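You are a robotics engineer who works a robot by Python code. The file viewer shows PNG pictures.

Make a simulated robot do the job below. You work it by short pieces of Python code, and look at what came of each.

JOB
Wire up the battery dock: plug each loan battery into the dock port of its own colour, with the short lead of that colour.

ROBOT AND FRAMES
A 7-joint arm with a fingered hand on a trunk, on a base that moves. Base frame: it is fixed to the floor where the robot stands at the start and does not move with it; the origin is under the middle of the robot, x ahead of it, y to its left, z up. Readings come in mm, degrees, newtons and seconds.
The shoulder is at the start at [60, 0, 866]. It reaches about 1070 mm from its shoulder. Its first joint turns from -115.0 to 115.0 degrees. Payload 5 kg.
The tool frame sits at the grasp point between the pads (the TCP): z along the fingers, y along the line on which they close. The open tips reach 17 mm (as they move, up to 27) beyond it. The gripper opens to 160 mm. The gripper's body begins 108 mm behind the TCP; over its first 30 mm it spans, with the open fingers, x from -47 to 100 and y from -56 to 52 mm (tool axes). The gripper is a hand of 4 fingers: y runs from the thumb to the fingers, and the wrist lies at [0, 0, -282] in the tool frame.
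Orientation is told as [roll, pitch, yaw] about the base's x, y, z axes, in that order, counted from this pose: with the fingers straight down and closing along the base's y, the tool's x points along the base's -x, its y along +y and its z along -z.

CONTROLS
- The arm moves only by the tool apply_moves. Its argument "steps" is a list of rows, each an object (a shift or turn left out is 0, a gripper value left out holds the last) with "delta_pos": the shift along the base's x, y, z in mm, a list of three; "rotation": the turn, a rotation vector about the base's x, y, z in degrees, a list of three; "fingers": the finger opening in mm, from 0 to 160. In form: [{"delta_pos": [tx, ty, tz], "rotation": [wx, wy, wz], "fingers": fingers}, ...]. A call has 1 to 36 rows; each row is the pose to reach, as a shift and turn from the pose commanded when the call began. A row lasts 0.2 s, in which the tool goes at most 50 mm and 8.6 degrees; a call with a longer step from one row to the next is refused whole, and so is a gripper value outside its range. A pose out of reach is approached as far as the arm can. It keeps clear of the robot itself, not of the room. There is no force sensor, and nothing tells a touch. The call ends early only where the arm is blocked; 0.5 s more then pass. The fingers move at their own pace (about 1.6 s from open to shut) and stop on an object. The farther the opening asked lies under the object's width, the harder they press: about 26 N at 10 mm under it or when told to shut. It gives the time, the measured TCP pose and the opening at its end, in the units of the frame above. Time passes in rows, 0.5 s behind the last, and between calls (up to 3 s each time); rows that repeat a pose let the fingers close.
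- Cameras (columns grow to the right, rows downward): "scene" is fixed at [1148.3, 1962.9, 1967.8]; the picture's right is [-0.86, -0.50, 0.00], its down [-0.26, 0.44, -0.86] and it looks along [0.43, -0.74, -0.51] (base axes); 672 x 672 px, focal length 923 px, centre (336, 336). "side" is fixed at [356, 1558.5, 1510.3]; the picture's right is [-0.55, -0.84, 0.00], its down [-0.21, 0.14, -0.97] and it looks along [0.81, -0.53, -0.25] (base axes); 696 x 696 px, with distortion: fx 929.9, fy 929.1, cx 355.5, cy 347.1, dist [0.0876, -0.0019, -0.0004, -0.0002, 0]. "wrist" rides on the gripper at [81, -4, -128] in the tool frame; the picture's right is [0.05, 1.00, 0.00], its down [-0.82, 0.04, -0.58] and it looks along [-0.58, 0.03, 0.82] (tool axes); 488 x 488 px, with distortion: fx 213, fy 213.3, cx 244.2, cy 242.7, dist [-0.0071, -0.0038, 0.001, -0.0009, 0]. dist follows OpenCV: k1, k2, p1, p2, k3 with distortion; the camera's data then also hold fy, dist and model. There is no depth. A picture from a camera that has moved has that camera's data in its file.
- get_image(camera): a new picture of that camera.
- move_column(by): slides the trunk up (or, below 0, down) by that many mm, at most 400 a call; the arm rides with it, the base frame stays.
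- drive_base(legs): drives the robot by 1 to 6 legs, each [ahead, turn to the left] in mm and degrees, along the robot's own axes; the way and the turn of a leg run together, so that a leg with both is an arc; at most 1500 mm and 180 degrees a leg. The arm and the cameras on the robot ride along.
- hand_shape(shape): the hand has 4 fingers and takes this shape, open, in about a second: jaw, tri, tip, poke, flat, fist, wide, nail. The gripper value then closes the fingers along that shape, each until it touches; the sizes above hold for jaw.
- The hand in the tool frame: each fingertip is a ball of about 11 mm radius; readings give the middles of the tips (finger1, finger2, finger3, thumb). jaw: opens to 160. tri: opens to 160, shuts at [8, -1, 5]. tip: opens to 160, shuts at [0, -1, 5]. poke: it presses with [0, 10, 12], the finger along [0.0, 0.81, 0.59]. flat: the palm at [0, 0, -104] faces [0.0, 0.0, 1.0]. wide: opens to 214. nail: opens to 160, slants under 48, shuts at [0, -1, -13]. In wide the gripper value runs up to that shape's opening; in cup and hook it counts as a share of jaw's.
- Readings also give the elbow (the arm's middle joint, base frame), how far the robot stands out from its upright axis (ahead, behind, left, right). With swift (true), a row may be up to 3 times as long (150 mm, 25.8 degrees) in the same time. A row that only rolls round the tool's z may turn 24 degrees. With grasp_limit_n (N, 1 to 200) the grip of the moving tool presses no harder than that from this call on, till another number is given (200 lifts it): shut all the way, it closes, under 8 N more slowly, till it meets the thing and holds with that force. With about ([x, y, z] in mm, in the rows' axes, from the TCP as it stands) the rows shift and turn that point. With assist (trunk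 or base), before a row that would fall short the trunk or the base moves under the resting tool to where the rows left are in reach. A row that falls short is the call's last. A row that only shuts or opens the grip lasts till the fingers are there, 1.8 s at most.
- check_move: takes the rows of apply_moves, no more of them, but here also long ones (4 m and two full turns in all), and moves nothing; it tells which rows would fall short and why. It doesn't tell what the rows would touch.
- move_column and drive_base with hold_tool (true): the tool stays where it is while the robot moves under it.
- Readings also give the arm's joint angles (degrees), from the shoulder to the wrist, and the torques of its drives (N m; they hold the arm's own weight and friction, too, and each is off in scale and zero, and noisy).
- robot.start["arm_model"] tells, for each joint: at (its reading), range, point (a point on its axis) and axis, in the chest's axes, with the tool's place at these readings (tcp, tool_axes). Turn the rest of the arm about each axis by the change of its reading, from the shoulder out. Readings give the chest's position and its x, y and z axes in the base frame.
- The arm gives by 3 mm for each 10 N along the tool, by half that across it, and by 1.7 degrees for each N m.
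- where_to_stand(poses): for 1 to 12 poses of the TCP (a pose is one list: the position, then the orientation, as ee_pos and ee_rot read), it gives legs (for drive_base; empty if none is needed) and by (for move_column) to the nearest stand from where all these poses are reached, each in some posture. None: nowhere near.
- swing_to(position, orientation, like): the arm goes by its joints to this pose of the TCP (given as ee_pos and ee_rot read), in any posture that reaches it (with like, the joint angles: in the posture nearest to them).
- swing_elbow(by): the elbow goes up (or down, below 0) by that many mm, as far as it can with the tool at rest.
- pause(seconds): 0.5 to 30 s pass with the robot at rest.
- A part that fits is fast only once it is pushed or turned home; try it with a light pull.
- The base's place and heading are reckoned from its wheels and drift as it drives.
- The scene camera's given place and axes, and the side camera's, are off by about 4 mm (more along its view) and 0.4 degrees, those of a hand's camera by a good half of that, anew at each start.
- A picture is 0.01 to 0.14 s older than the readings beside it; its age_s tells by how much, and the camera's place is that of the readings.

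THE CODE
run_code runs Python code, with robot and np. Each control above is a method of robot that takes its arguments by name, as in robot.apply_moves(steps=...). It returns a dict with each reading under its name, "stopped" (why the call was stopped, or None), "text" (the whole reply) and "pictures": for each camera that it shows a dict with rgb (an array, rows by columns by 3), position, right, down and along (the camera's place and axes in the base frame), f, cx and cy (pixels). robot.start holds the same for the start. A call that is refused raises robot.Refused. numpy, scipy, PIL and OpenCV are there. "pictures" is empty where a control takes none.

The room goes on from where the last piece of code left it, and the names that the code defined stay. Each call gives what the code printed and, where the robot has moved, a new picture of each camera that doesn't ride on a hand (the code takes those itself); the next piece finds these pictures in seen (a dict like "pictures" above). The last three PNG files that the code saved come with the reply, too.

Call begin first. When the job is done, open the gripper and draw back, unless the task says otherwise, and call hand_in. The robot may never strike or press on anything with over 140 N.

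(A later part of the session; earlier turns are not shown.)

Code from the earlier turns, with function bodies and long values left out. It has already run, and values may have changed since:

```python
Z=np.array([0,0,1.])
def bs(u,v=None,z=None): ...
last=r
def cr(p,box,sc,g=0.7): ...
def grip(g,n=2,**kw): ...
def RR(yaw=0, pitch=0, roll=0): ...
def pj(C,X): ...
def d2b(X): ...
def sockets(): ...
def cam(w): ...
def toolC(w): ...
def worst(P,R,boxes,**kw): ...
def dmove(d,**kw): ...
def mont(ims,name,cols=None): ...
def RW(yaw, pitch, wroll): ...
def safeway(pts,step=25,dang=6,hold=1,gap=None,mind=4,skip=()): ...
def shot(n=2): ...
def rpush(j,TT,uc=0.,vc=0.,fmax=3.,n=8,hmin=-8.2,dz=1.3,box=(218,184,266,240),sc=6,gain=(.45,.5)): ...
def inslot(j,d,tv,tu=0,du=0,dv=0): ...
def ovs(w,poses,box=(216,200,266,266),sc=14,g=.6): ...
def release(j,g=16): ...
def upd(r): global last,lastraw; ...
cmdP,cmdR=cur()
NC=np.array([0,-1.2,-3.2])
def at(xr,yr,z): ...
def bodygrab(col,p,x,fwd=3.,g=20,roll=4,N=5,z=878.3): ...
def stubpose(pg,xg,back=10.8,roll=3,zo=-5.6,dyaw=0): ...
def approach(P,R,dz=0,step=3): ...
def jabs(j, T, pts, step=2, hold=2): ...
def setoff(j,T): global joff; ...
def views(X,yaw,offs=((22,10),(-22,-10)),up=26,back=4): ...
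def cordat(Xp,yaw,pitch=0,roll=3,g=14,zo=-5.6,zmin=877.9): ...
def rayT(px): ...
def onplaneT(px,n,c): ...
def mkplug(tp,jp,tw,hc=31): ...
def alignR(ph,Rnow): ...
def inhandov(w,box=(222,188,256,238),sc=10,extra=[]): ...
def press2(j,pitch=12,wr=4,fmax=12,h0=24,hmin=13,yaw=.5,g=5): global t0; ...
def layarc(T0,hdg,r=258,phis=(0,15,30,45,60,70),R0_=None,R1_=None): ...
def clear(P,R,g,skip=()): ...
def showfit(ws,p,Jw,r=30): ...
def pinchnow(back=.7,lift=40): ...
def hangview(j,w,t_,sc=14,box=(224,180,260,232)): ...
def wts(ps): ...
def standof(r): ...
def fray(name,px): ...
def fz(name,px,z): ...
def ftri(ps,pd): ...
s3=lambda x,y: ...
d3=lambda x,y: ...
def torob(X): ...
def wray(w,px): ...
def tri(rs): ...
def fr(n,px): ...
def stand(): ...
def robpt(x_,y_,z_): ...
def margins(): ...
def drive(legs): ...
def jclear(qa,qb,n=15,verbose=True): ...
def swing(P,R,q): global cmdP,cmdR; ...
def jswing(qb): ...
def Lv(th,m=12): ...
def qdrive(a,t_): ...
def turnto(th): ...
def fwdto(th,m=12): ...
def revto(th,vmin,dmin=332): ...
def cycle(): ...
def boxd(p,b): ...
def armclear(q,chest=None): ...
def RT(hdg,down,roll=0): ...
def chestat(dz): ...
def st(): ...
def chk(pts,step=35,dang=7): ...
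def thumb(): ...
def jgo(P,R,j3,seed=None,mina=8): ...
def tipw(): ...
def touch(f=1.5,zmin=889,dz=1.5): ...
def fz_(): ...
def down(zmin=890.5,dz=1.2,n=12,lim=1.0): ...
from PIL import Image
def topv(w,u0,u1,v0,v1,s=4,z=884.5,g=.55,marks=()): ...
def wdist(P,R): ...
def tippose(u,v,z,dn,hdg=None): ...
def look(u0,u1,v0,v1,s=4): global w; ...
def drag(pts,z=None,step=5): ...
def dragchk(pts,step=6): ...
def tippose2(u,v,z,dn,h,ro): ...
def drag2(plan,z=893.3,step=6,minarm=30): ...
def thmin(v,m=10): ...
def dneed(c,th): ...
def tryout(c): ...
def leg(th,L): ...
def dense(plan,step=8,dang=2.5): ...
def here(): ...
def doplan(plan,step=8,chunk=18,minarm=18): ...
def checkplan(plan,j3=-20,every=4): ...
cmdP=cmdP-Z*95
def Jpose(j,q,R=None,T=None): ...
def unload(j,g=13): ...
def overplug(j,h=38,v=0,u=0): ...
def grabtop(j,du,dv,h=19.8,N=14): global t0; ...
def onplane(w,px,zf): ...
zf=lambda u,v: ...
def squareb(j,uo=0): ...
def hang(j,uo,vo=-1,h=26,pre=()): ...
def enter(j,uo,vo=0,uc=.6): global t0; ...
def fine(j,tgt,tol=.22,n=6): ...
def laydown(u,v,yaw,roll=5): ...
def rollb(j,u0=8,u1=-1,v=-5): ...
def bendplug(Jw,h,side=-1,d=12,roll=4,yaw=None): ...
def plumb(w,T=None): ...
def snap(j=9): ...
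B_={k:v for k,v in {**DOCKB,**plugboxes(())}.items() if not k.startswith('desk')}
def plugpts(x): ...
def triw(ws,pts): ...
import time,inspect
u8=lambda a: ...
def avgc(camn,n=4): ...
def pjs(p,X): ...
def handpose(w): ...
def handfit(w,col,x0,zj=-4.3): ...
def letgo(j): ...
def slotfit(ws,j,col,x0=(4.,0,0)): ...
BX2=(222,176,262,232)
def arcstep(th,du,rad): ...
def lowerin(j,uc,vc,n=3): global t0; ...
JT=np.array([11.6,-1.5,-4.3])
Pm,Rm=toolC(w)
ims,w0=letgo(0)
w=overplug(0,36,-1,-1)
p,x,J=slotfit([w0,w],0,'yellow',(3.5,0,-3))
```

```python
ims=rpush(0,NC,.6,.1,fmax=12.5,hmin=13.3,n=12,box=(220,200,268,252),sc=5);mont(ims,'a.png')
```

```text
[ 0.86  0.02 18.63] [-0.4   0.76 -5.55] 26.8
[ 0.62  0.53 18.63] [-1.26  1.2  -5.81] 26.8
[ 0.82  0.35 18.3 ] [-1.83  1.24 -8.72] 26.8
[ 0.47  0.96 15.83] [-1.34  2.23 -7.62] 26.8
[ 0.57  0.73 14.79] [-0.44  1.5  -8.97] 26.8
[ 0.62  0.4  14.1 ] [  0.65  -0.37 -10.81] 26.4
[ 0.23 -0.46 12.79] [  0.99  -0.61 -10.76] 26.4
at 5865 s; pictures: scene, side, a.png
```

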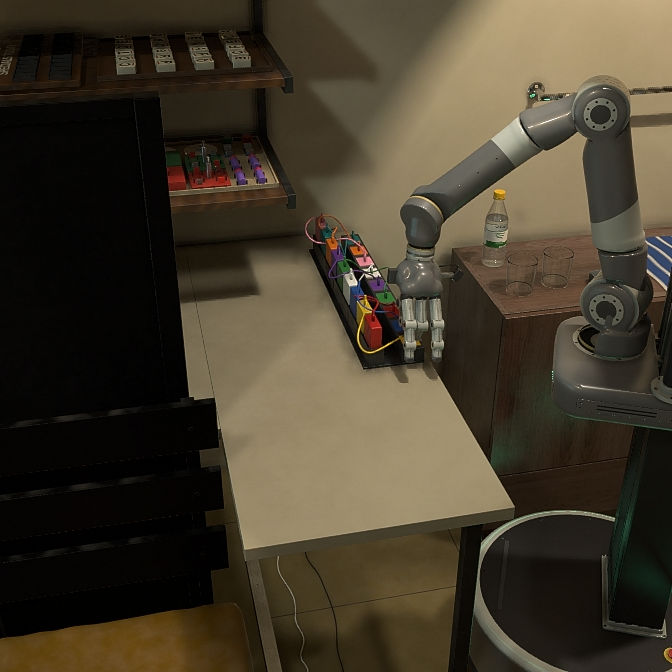

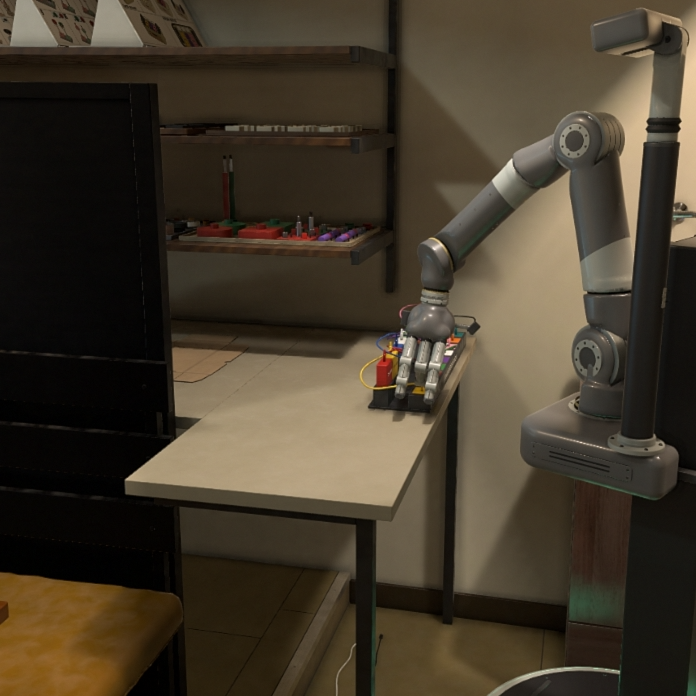

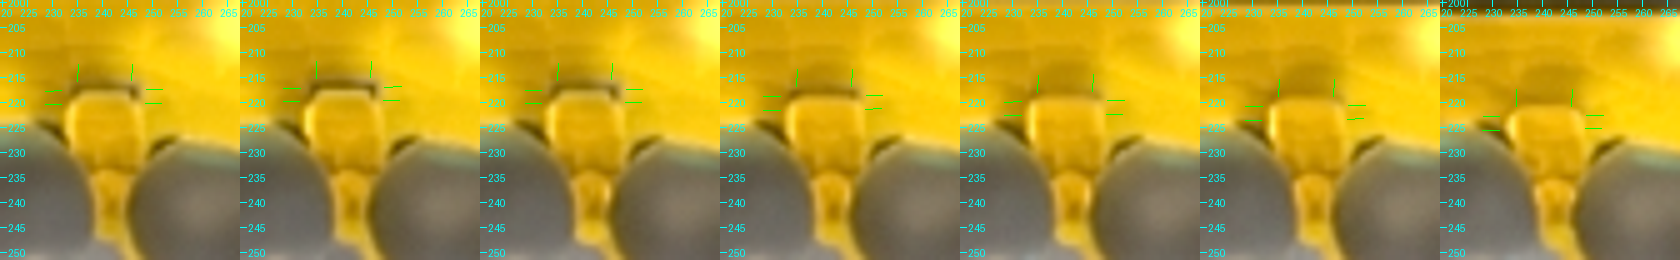

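```python
i0=release(0)
def zj(w,j,half=16,sc=9,g=.7):
    c=np.round(pj(cam(w),d2b(sockets()[j]+[0,0,8]))).astype(int);box=(c[0]-half,c[1]-half,c[0]+half,c[1]+half)
    return [ovs(w,[],box=box,sc=sc,g=g),ovs(w,[inslot(j,7.7,0,0)],box=box,sc=sc,g=g)]
R=RW(-3,30,3);P=d2b(sockets()[0]+[35,-12,62]);safeway([(cmdP+Z*20,cmdR),(P+Z*8,R),(P,R)],step=10,dang=4,hold=2);w=shot(6);st()
Z_=[zj(w,j) for j in (0,1,2,9,10,11)];mont([z[0] for z in Z_]+[z[1] for z in Z_],'a.png',6)
Image.fromarray(cr(u8(w['rgb']),(24,84,464,424),2.4,.7)).save('b.png');print(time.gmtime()[3:6])
```

```text
left [-0.1   0.48  0.02]
min dock ('plug0', 24.3, [0, -20, -14]) [ 972.27 1598.83  954.  ] furn ('bracket', 268.5, [-20, -26, -145]) [ 972.27 1598.83  964.  ]
[  28.1   -8.4   11.4  139.6   33.    39.  -171.9] elbow [ 793. 1235. 1459.] arm (np.float64(143.6), 'wrist', 'cords') chest 1069.2
(13, 53, 4)
at 5873 s; pictures: scene, side, a.png, b.png
```

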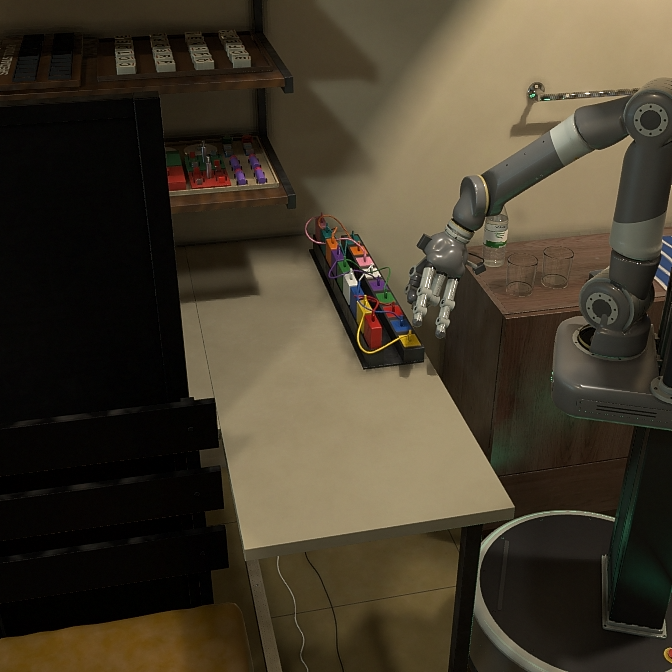

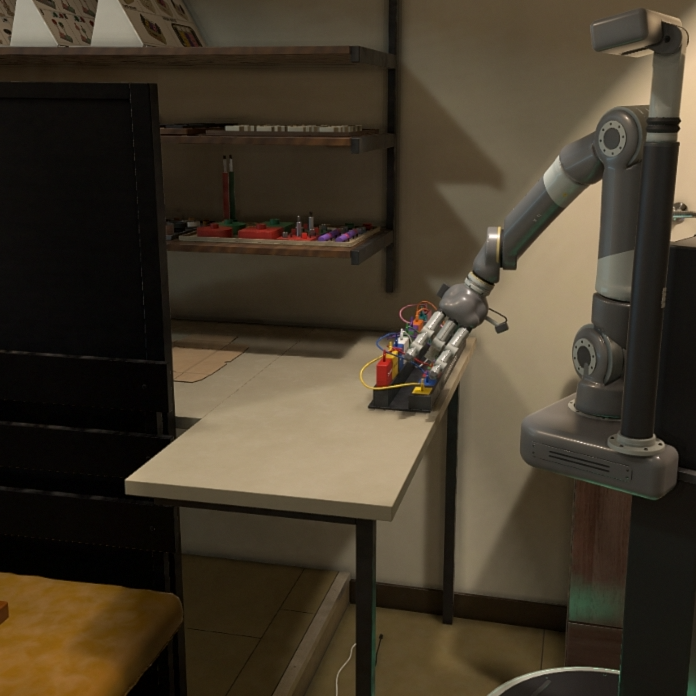

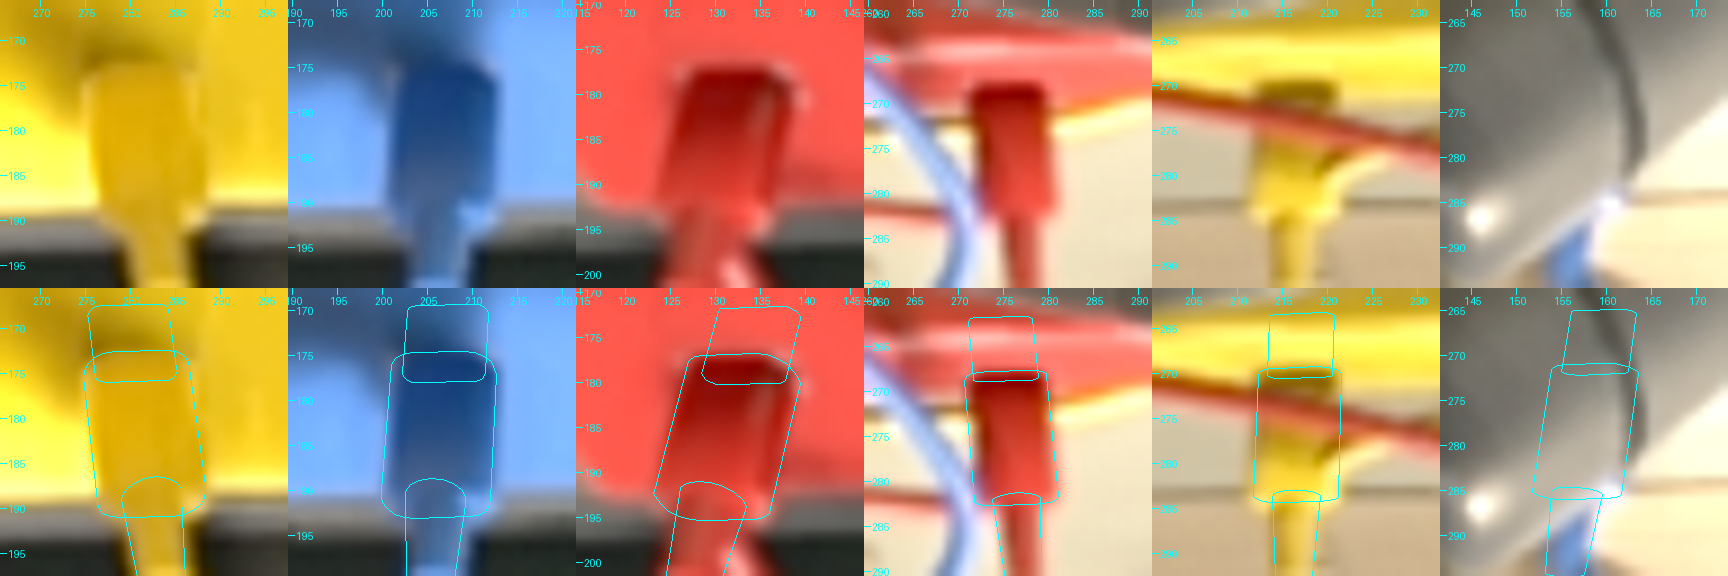

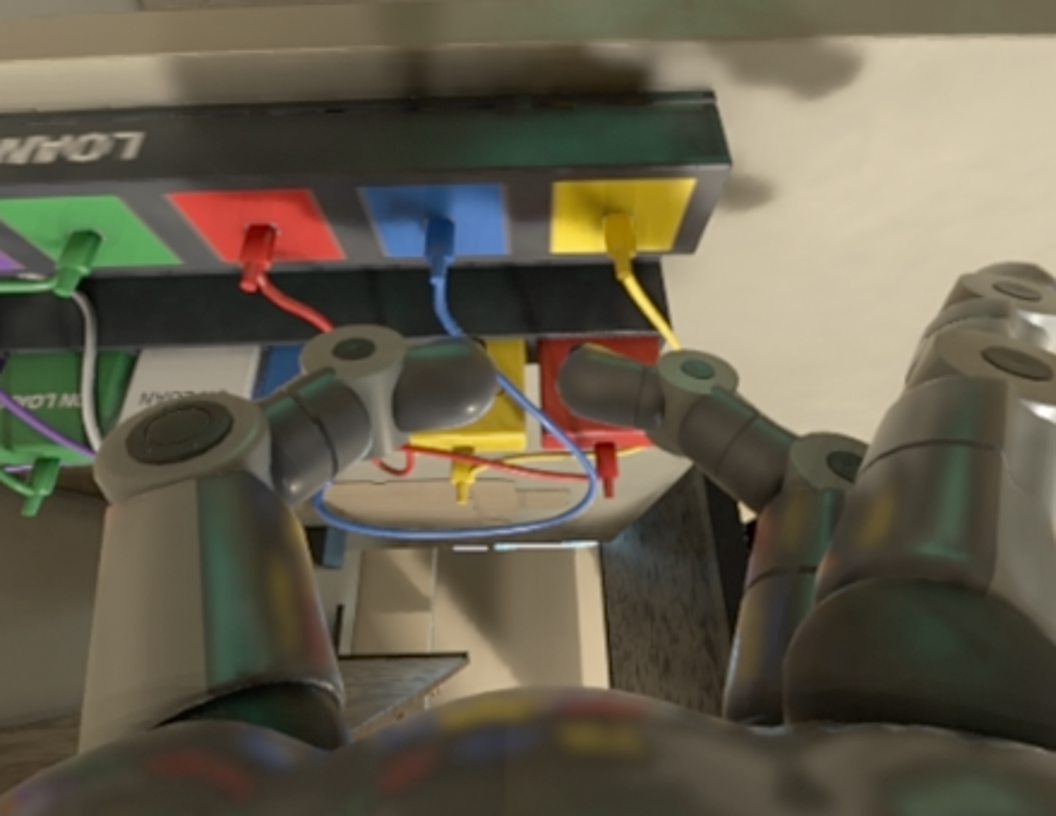

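```python
safeway([(bs(1030,1560,1040),RR(-10,22,6))],step=12,dang=4,hold=1);grip(90,4)
VW=[]
for P,R in ((bs(1150,1555,1035),RR(-14,20,8)),(bs(1270,1545,1045),RR(-26,18,10))):
    if not chk([(P,R)]):break
    safeway([(P,R)],step=15,dang=4,hold=3);st();w=shot(10);VW.append(w)
Z_=[zj(VW[0],j,12,12) for j in (11,12,13,3,4,5)];mont([z[0] for z in Z_]+[z[1] for z in Z_],'a.png',6)
mont([cr(u8(w['rgb']),(44,104,444,404),2.4,.7)[::-1,::-1] for w in VW],'b.png')
```

```text
min dock ('plug1', 51.1, [0, -26, -2]) [1011.45 1602.63  990.88] furn ('cabinet', 284.4, [88, -4, -137]) [1011.45 1602.63  990.88]
4 True 
min dock ('plug2', 98.3, [0, -63, 14]) [1043.33 1559.44 1039.44] furn ('cabinet', 247.4, [88, -4, -137]) [1150. 1555. 1035.]
[  36.4    1.6    3.2  117.4    6.9   64.  -167.1] elbow [ 850. 1265. 1453.] arm (np.float64(161.4), 'wrist', 'cords') chest 1069.2
4 True 
min dock ('plug2', 101.4, [0, 55, 6]) [1163.33 1553.89 1036.11] furn ('bracket', 207.9, [-30, 124, -14]) [1270. 1545. 1045.]
[  39.7   14.3   -1.1  100.     3.1   71.  -162.1] elbow [ 933. 1294. 1436.] arm (np.float64(174.7), 'wrist', 'cords') chest 1069.2
at 5882 s; pictures: scene, side, a.png, b.png
```

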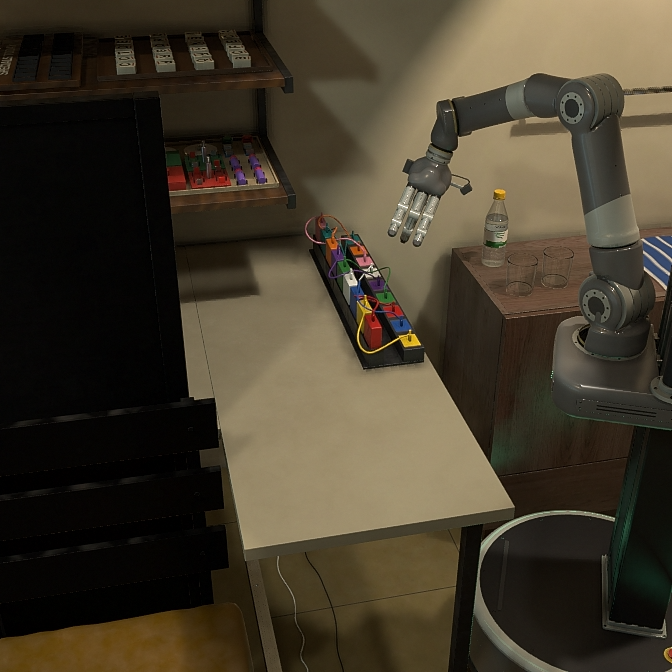

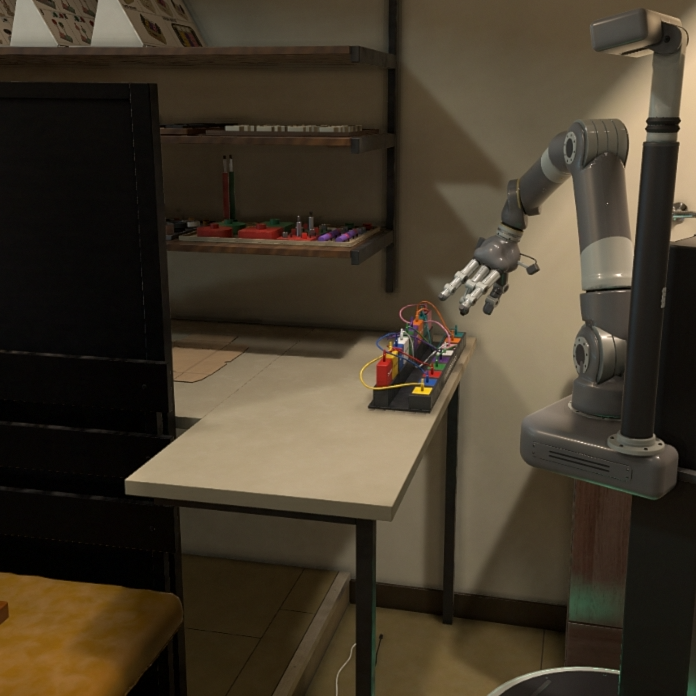

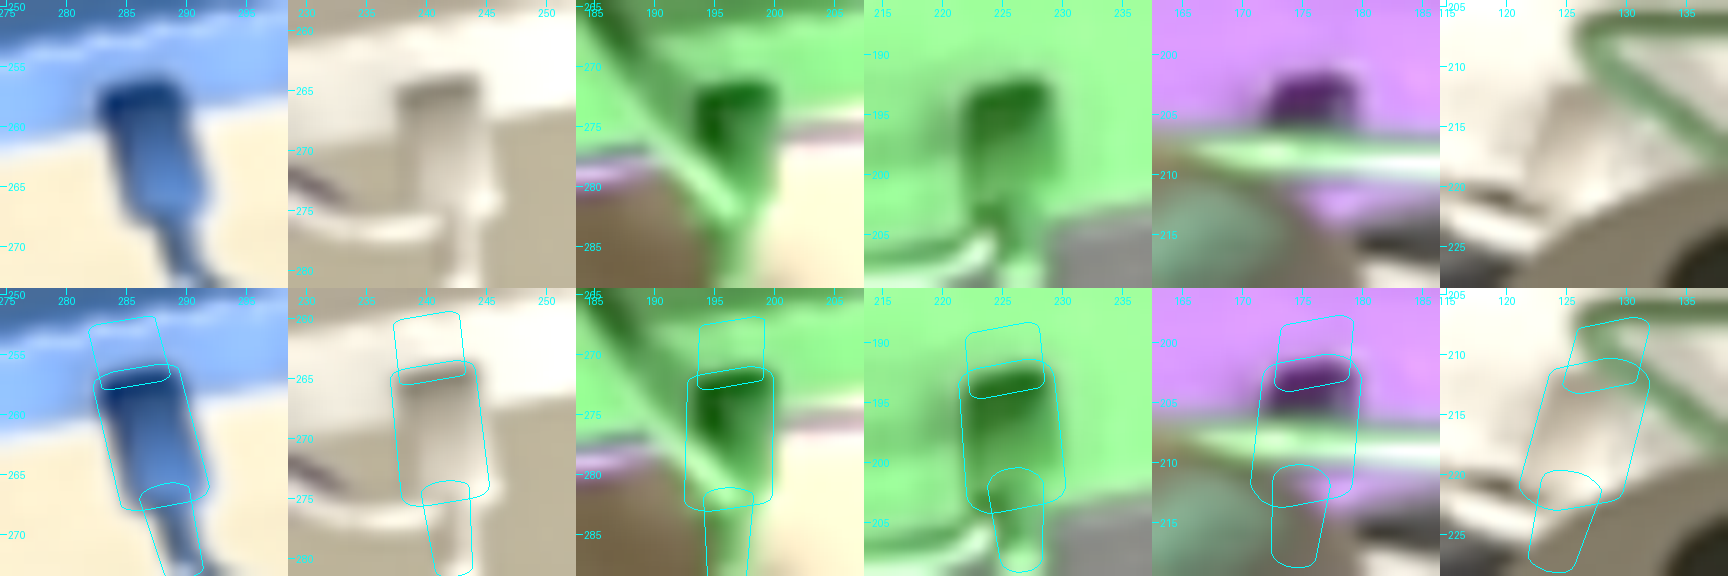

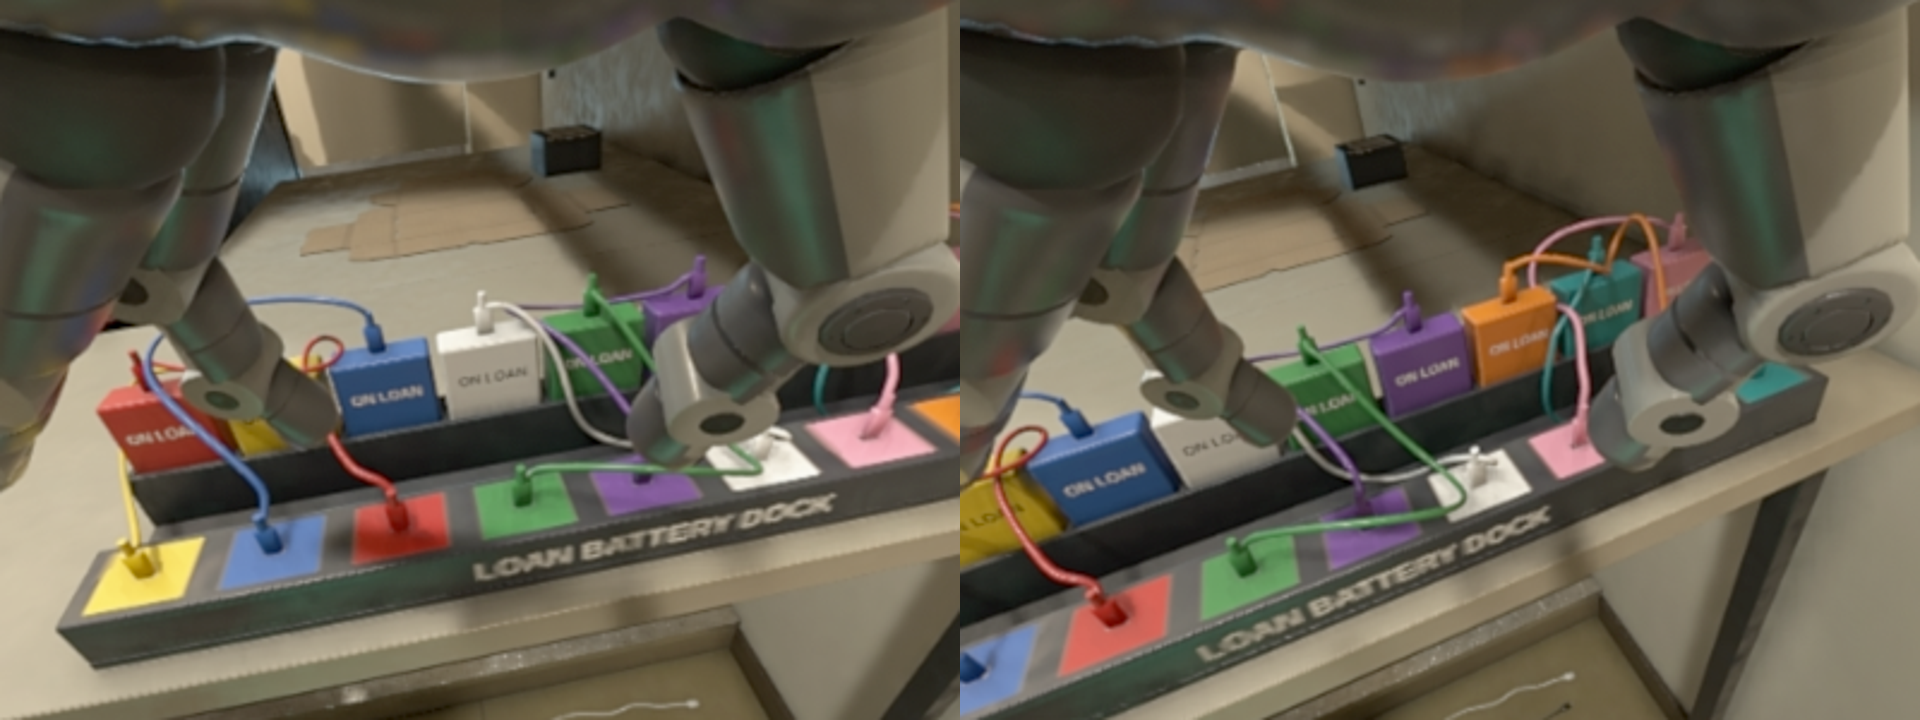

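```python
P,R=bs(1410,1540,1050),RR(-30,16,10)
if chk([(P,R)]):
    safeway([(P,R)],step=15,dang=4,hold=3);st();w=shot(10);VW.append(w)
    Z_=[zj(VW[1],14,11,12),zj(VW[1],5,11,12)]+[zj(w,j,11,12) for j in (15,16,17)]
    Z2=[zj(w,j,11,12) for j in (6,7,8,14,5)]
    mont([z[0] for z in Z_]+[z[1] for z in Z_]+[z[0] for z in Z2]+[z[1] for z in Z2],'a.png',5)
    Image.fromarray(cr(u8(w['rgb']),(44,104,444,404),3,.7)[::-1,::-1]).save('b.png')
```

```text
5 True 
min dock ('plug4', 111.8, [0, 55, 6]) [1284.  1544.5 1045.5] furn ('bottle', 193.3, [88, -4, -137]) [1410. 1540. 1050.]
[  44.4   33.6   -1.2   70.    -5.    85.1 -162.5] elbow [1043. 1320. 1370.] arm (np.float64(178.0), 'wrist', 'cords') chest 1069.3
at 5884 s; pictures: scene, side, a.png, b.png
```

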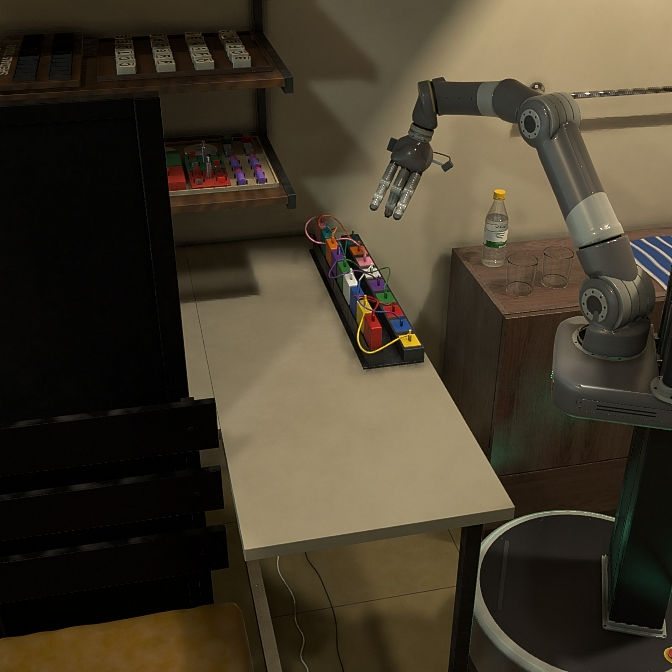

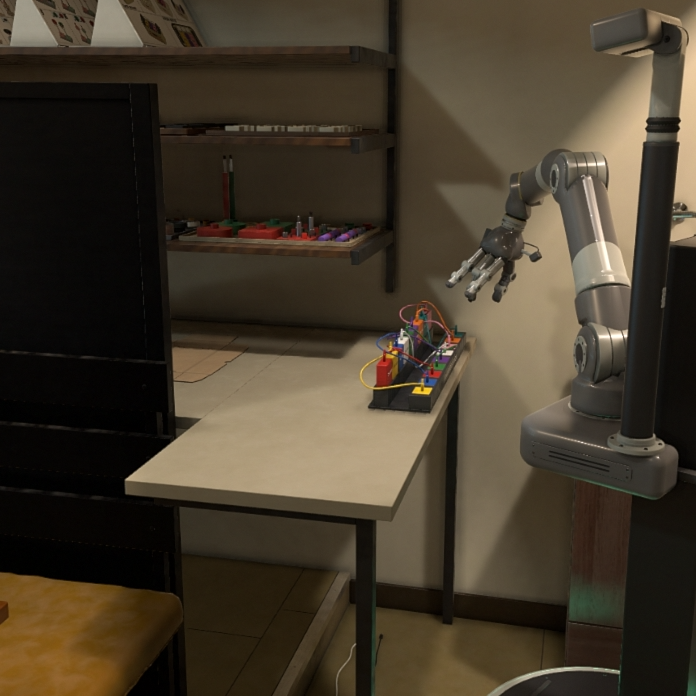

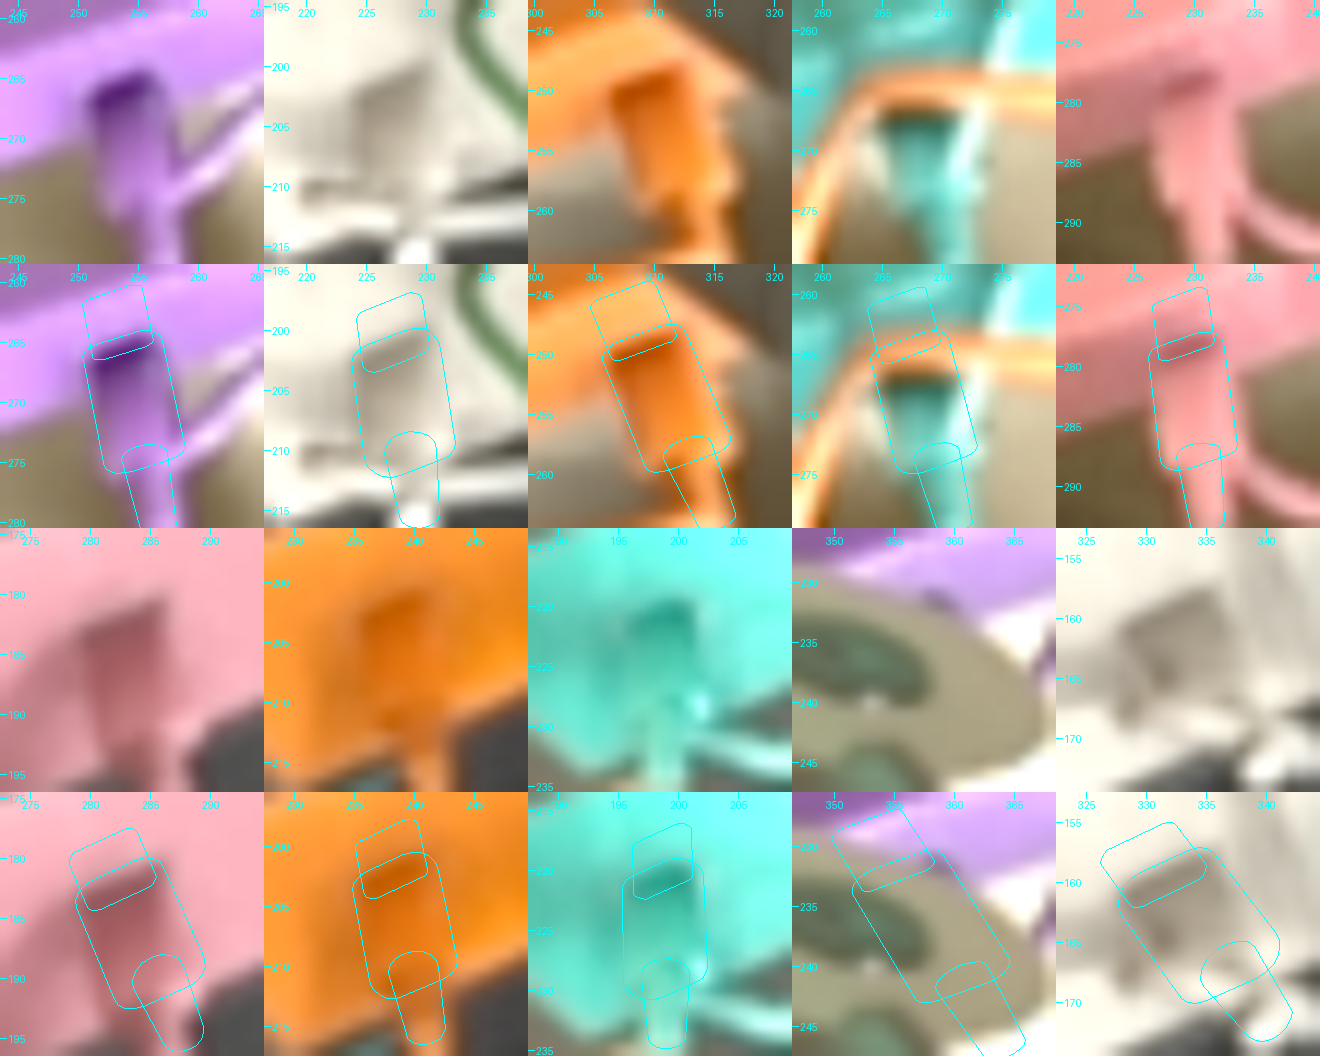

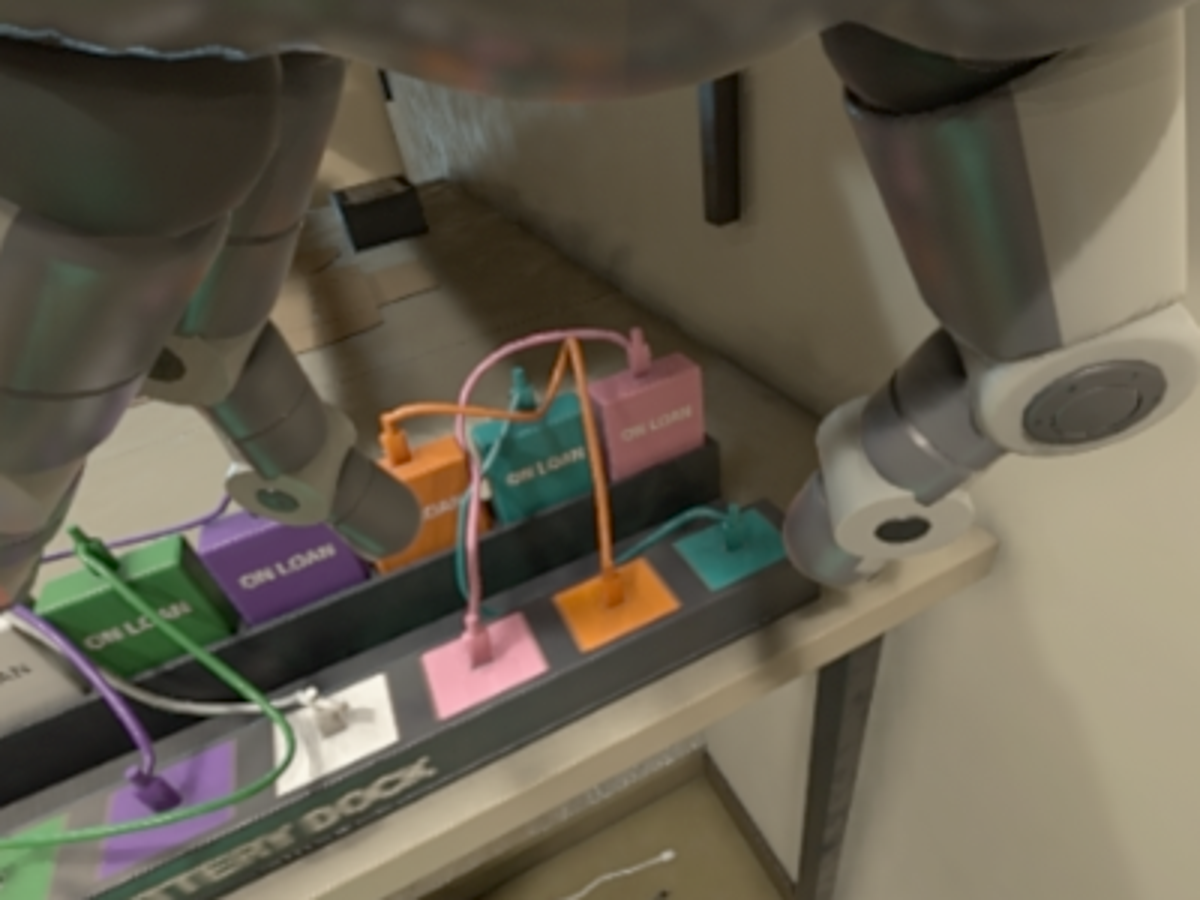

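```python
way=[(bs(1250,1545,1100),RR(-30,14,8)),(bs(1000,1580,1130),RR(-45,8,4)),(bs(780,1640,1130),RR(-75,5,0))]
if chk(way):
    safeway(way,step=22,dang=5,hold=2);grip(150,6);upd(robot.pause(seconds=5));st()
    s1=avgc('side',6);s2=avgc('scene',6)
    mont([cr(u8(s1['rgb']),(345,285,485,425),6.5,.65),cr(u8(s2['rgb']),(280,200,455,375),5.2,.65)],'a.png')
    Z_=zj(VW[1],16,10,14);mont(Z_,'b.png')
print(last['finger_gap'],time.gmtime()[3:6])
```

```text
20 True 
min dock ('plug14', 120.9, [-30, 124, -14]) [1390.   1540.62 1056.25] furn ('bracket', 188.7, [-30, 124, -14]) [1290.   1543.75 1087.5 ]
[ 18.1  -7.9  46.7 107.6 -26.2  91.6 -39.8] elbow [ 772. 1241. 1456.] arm (np.float64(336.1), 'wrist', 'bats') chest 1068.9
152.0 (13, 55, 13)
at 5898 s; pictures: scene, side, a.png, b.png
```

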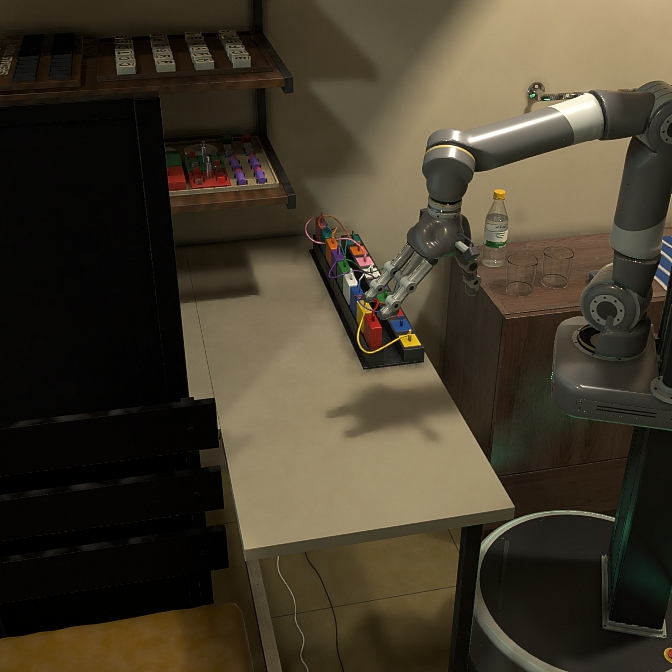

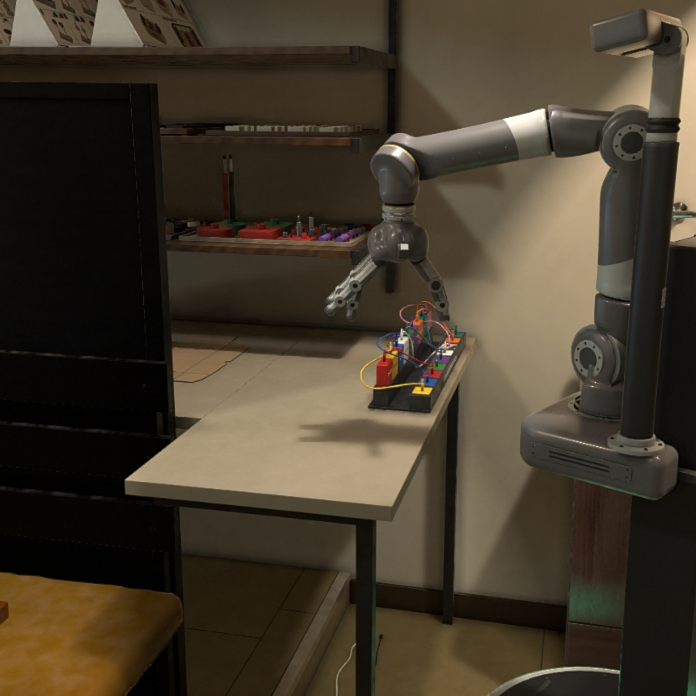

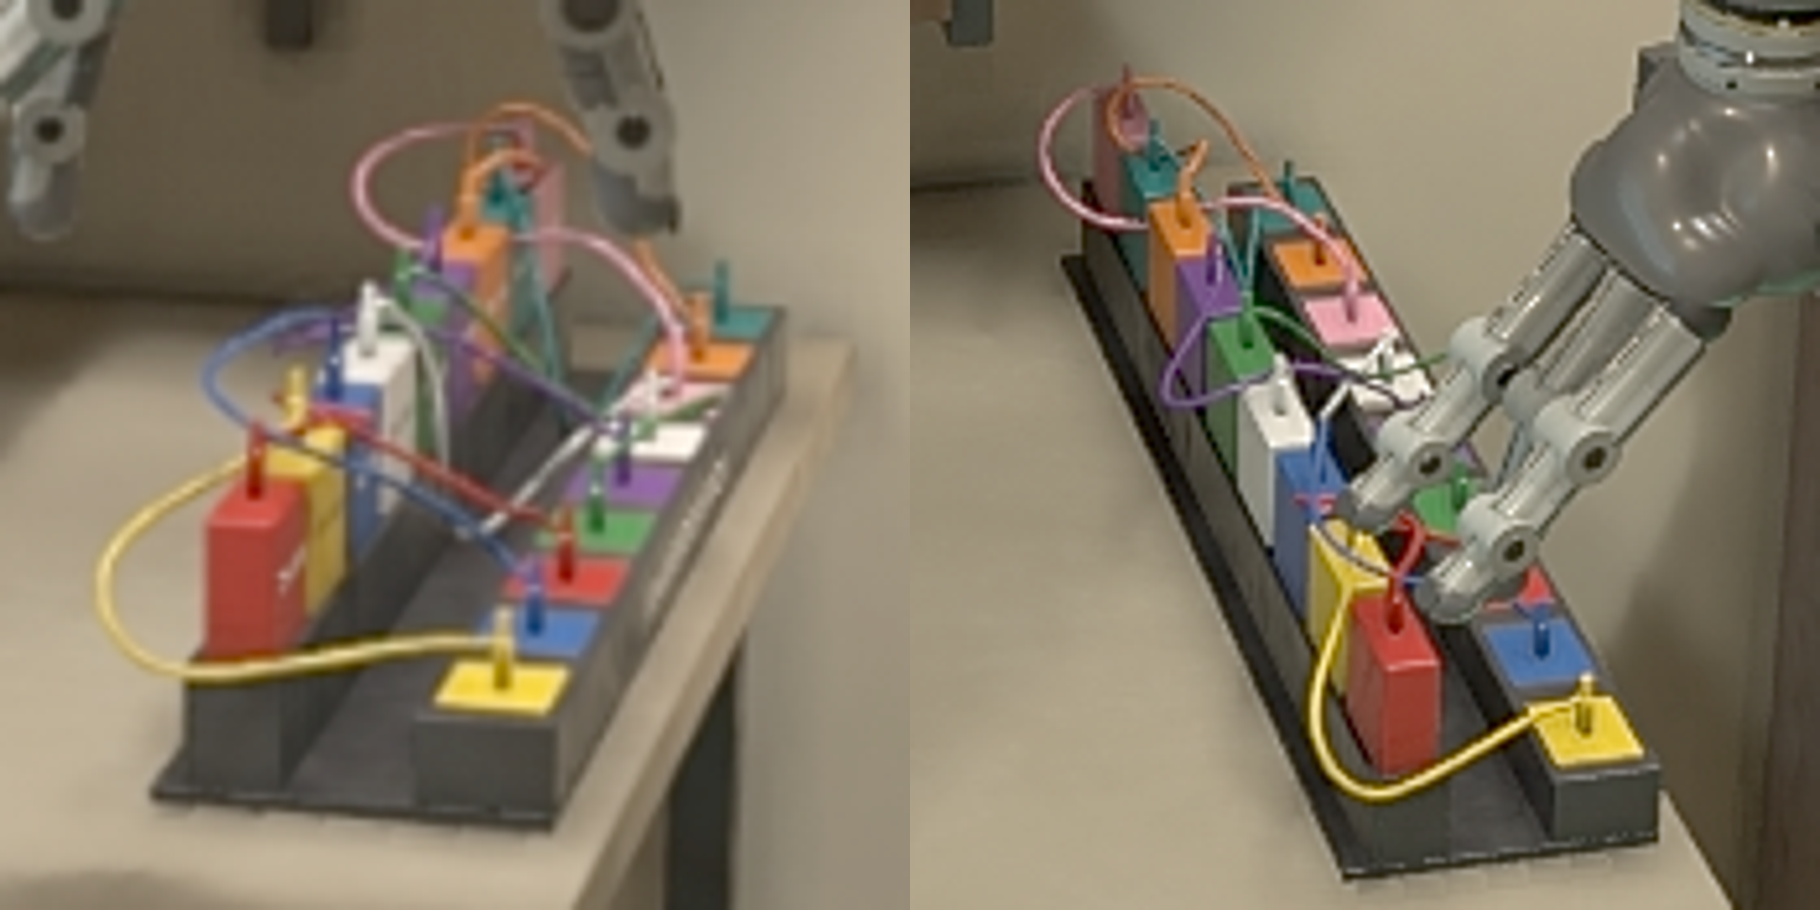

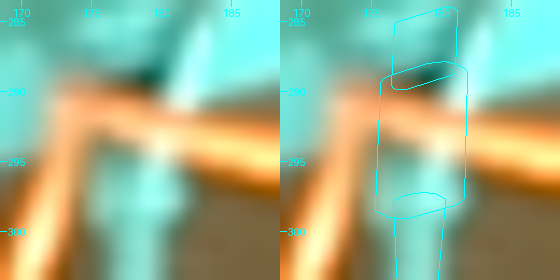

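Request:
hand_in()

```text
Handed in.
```

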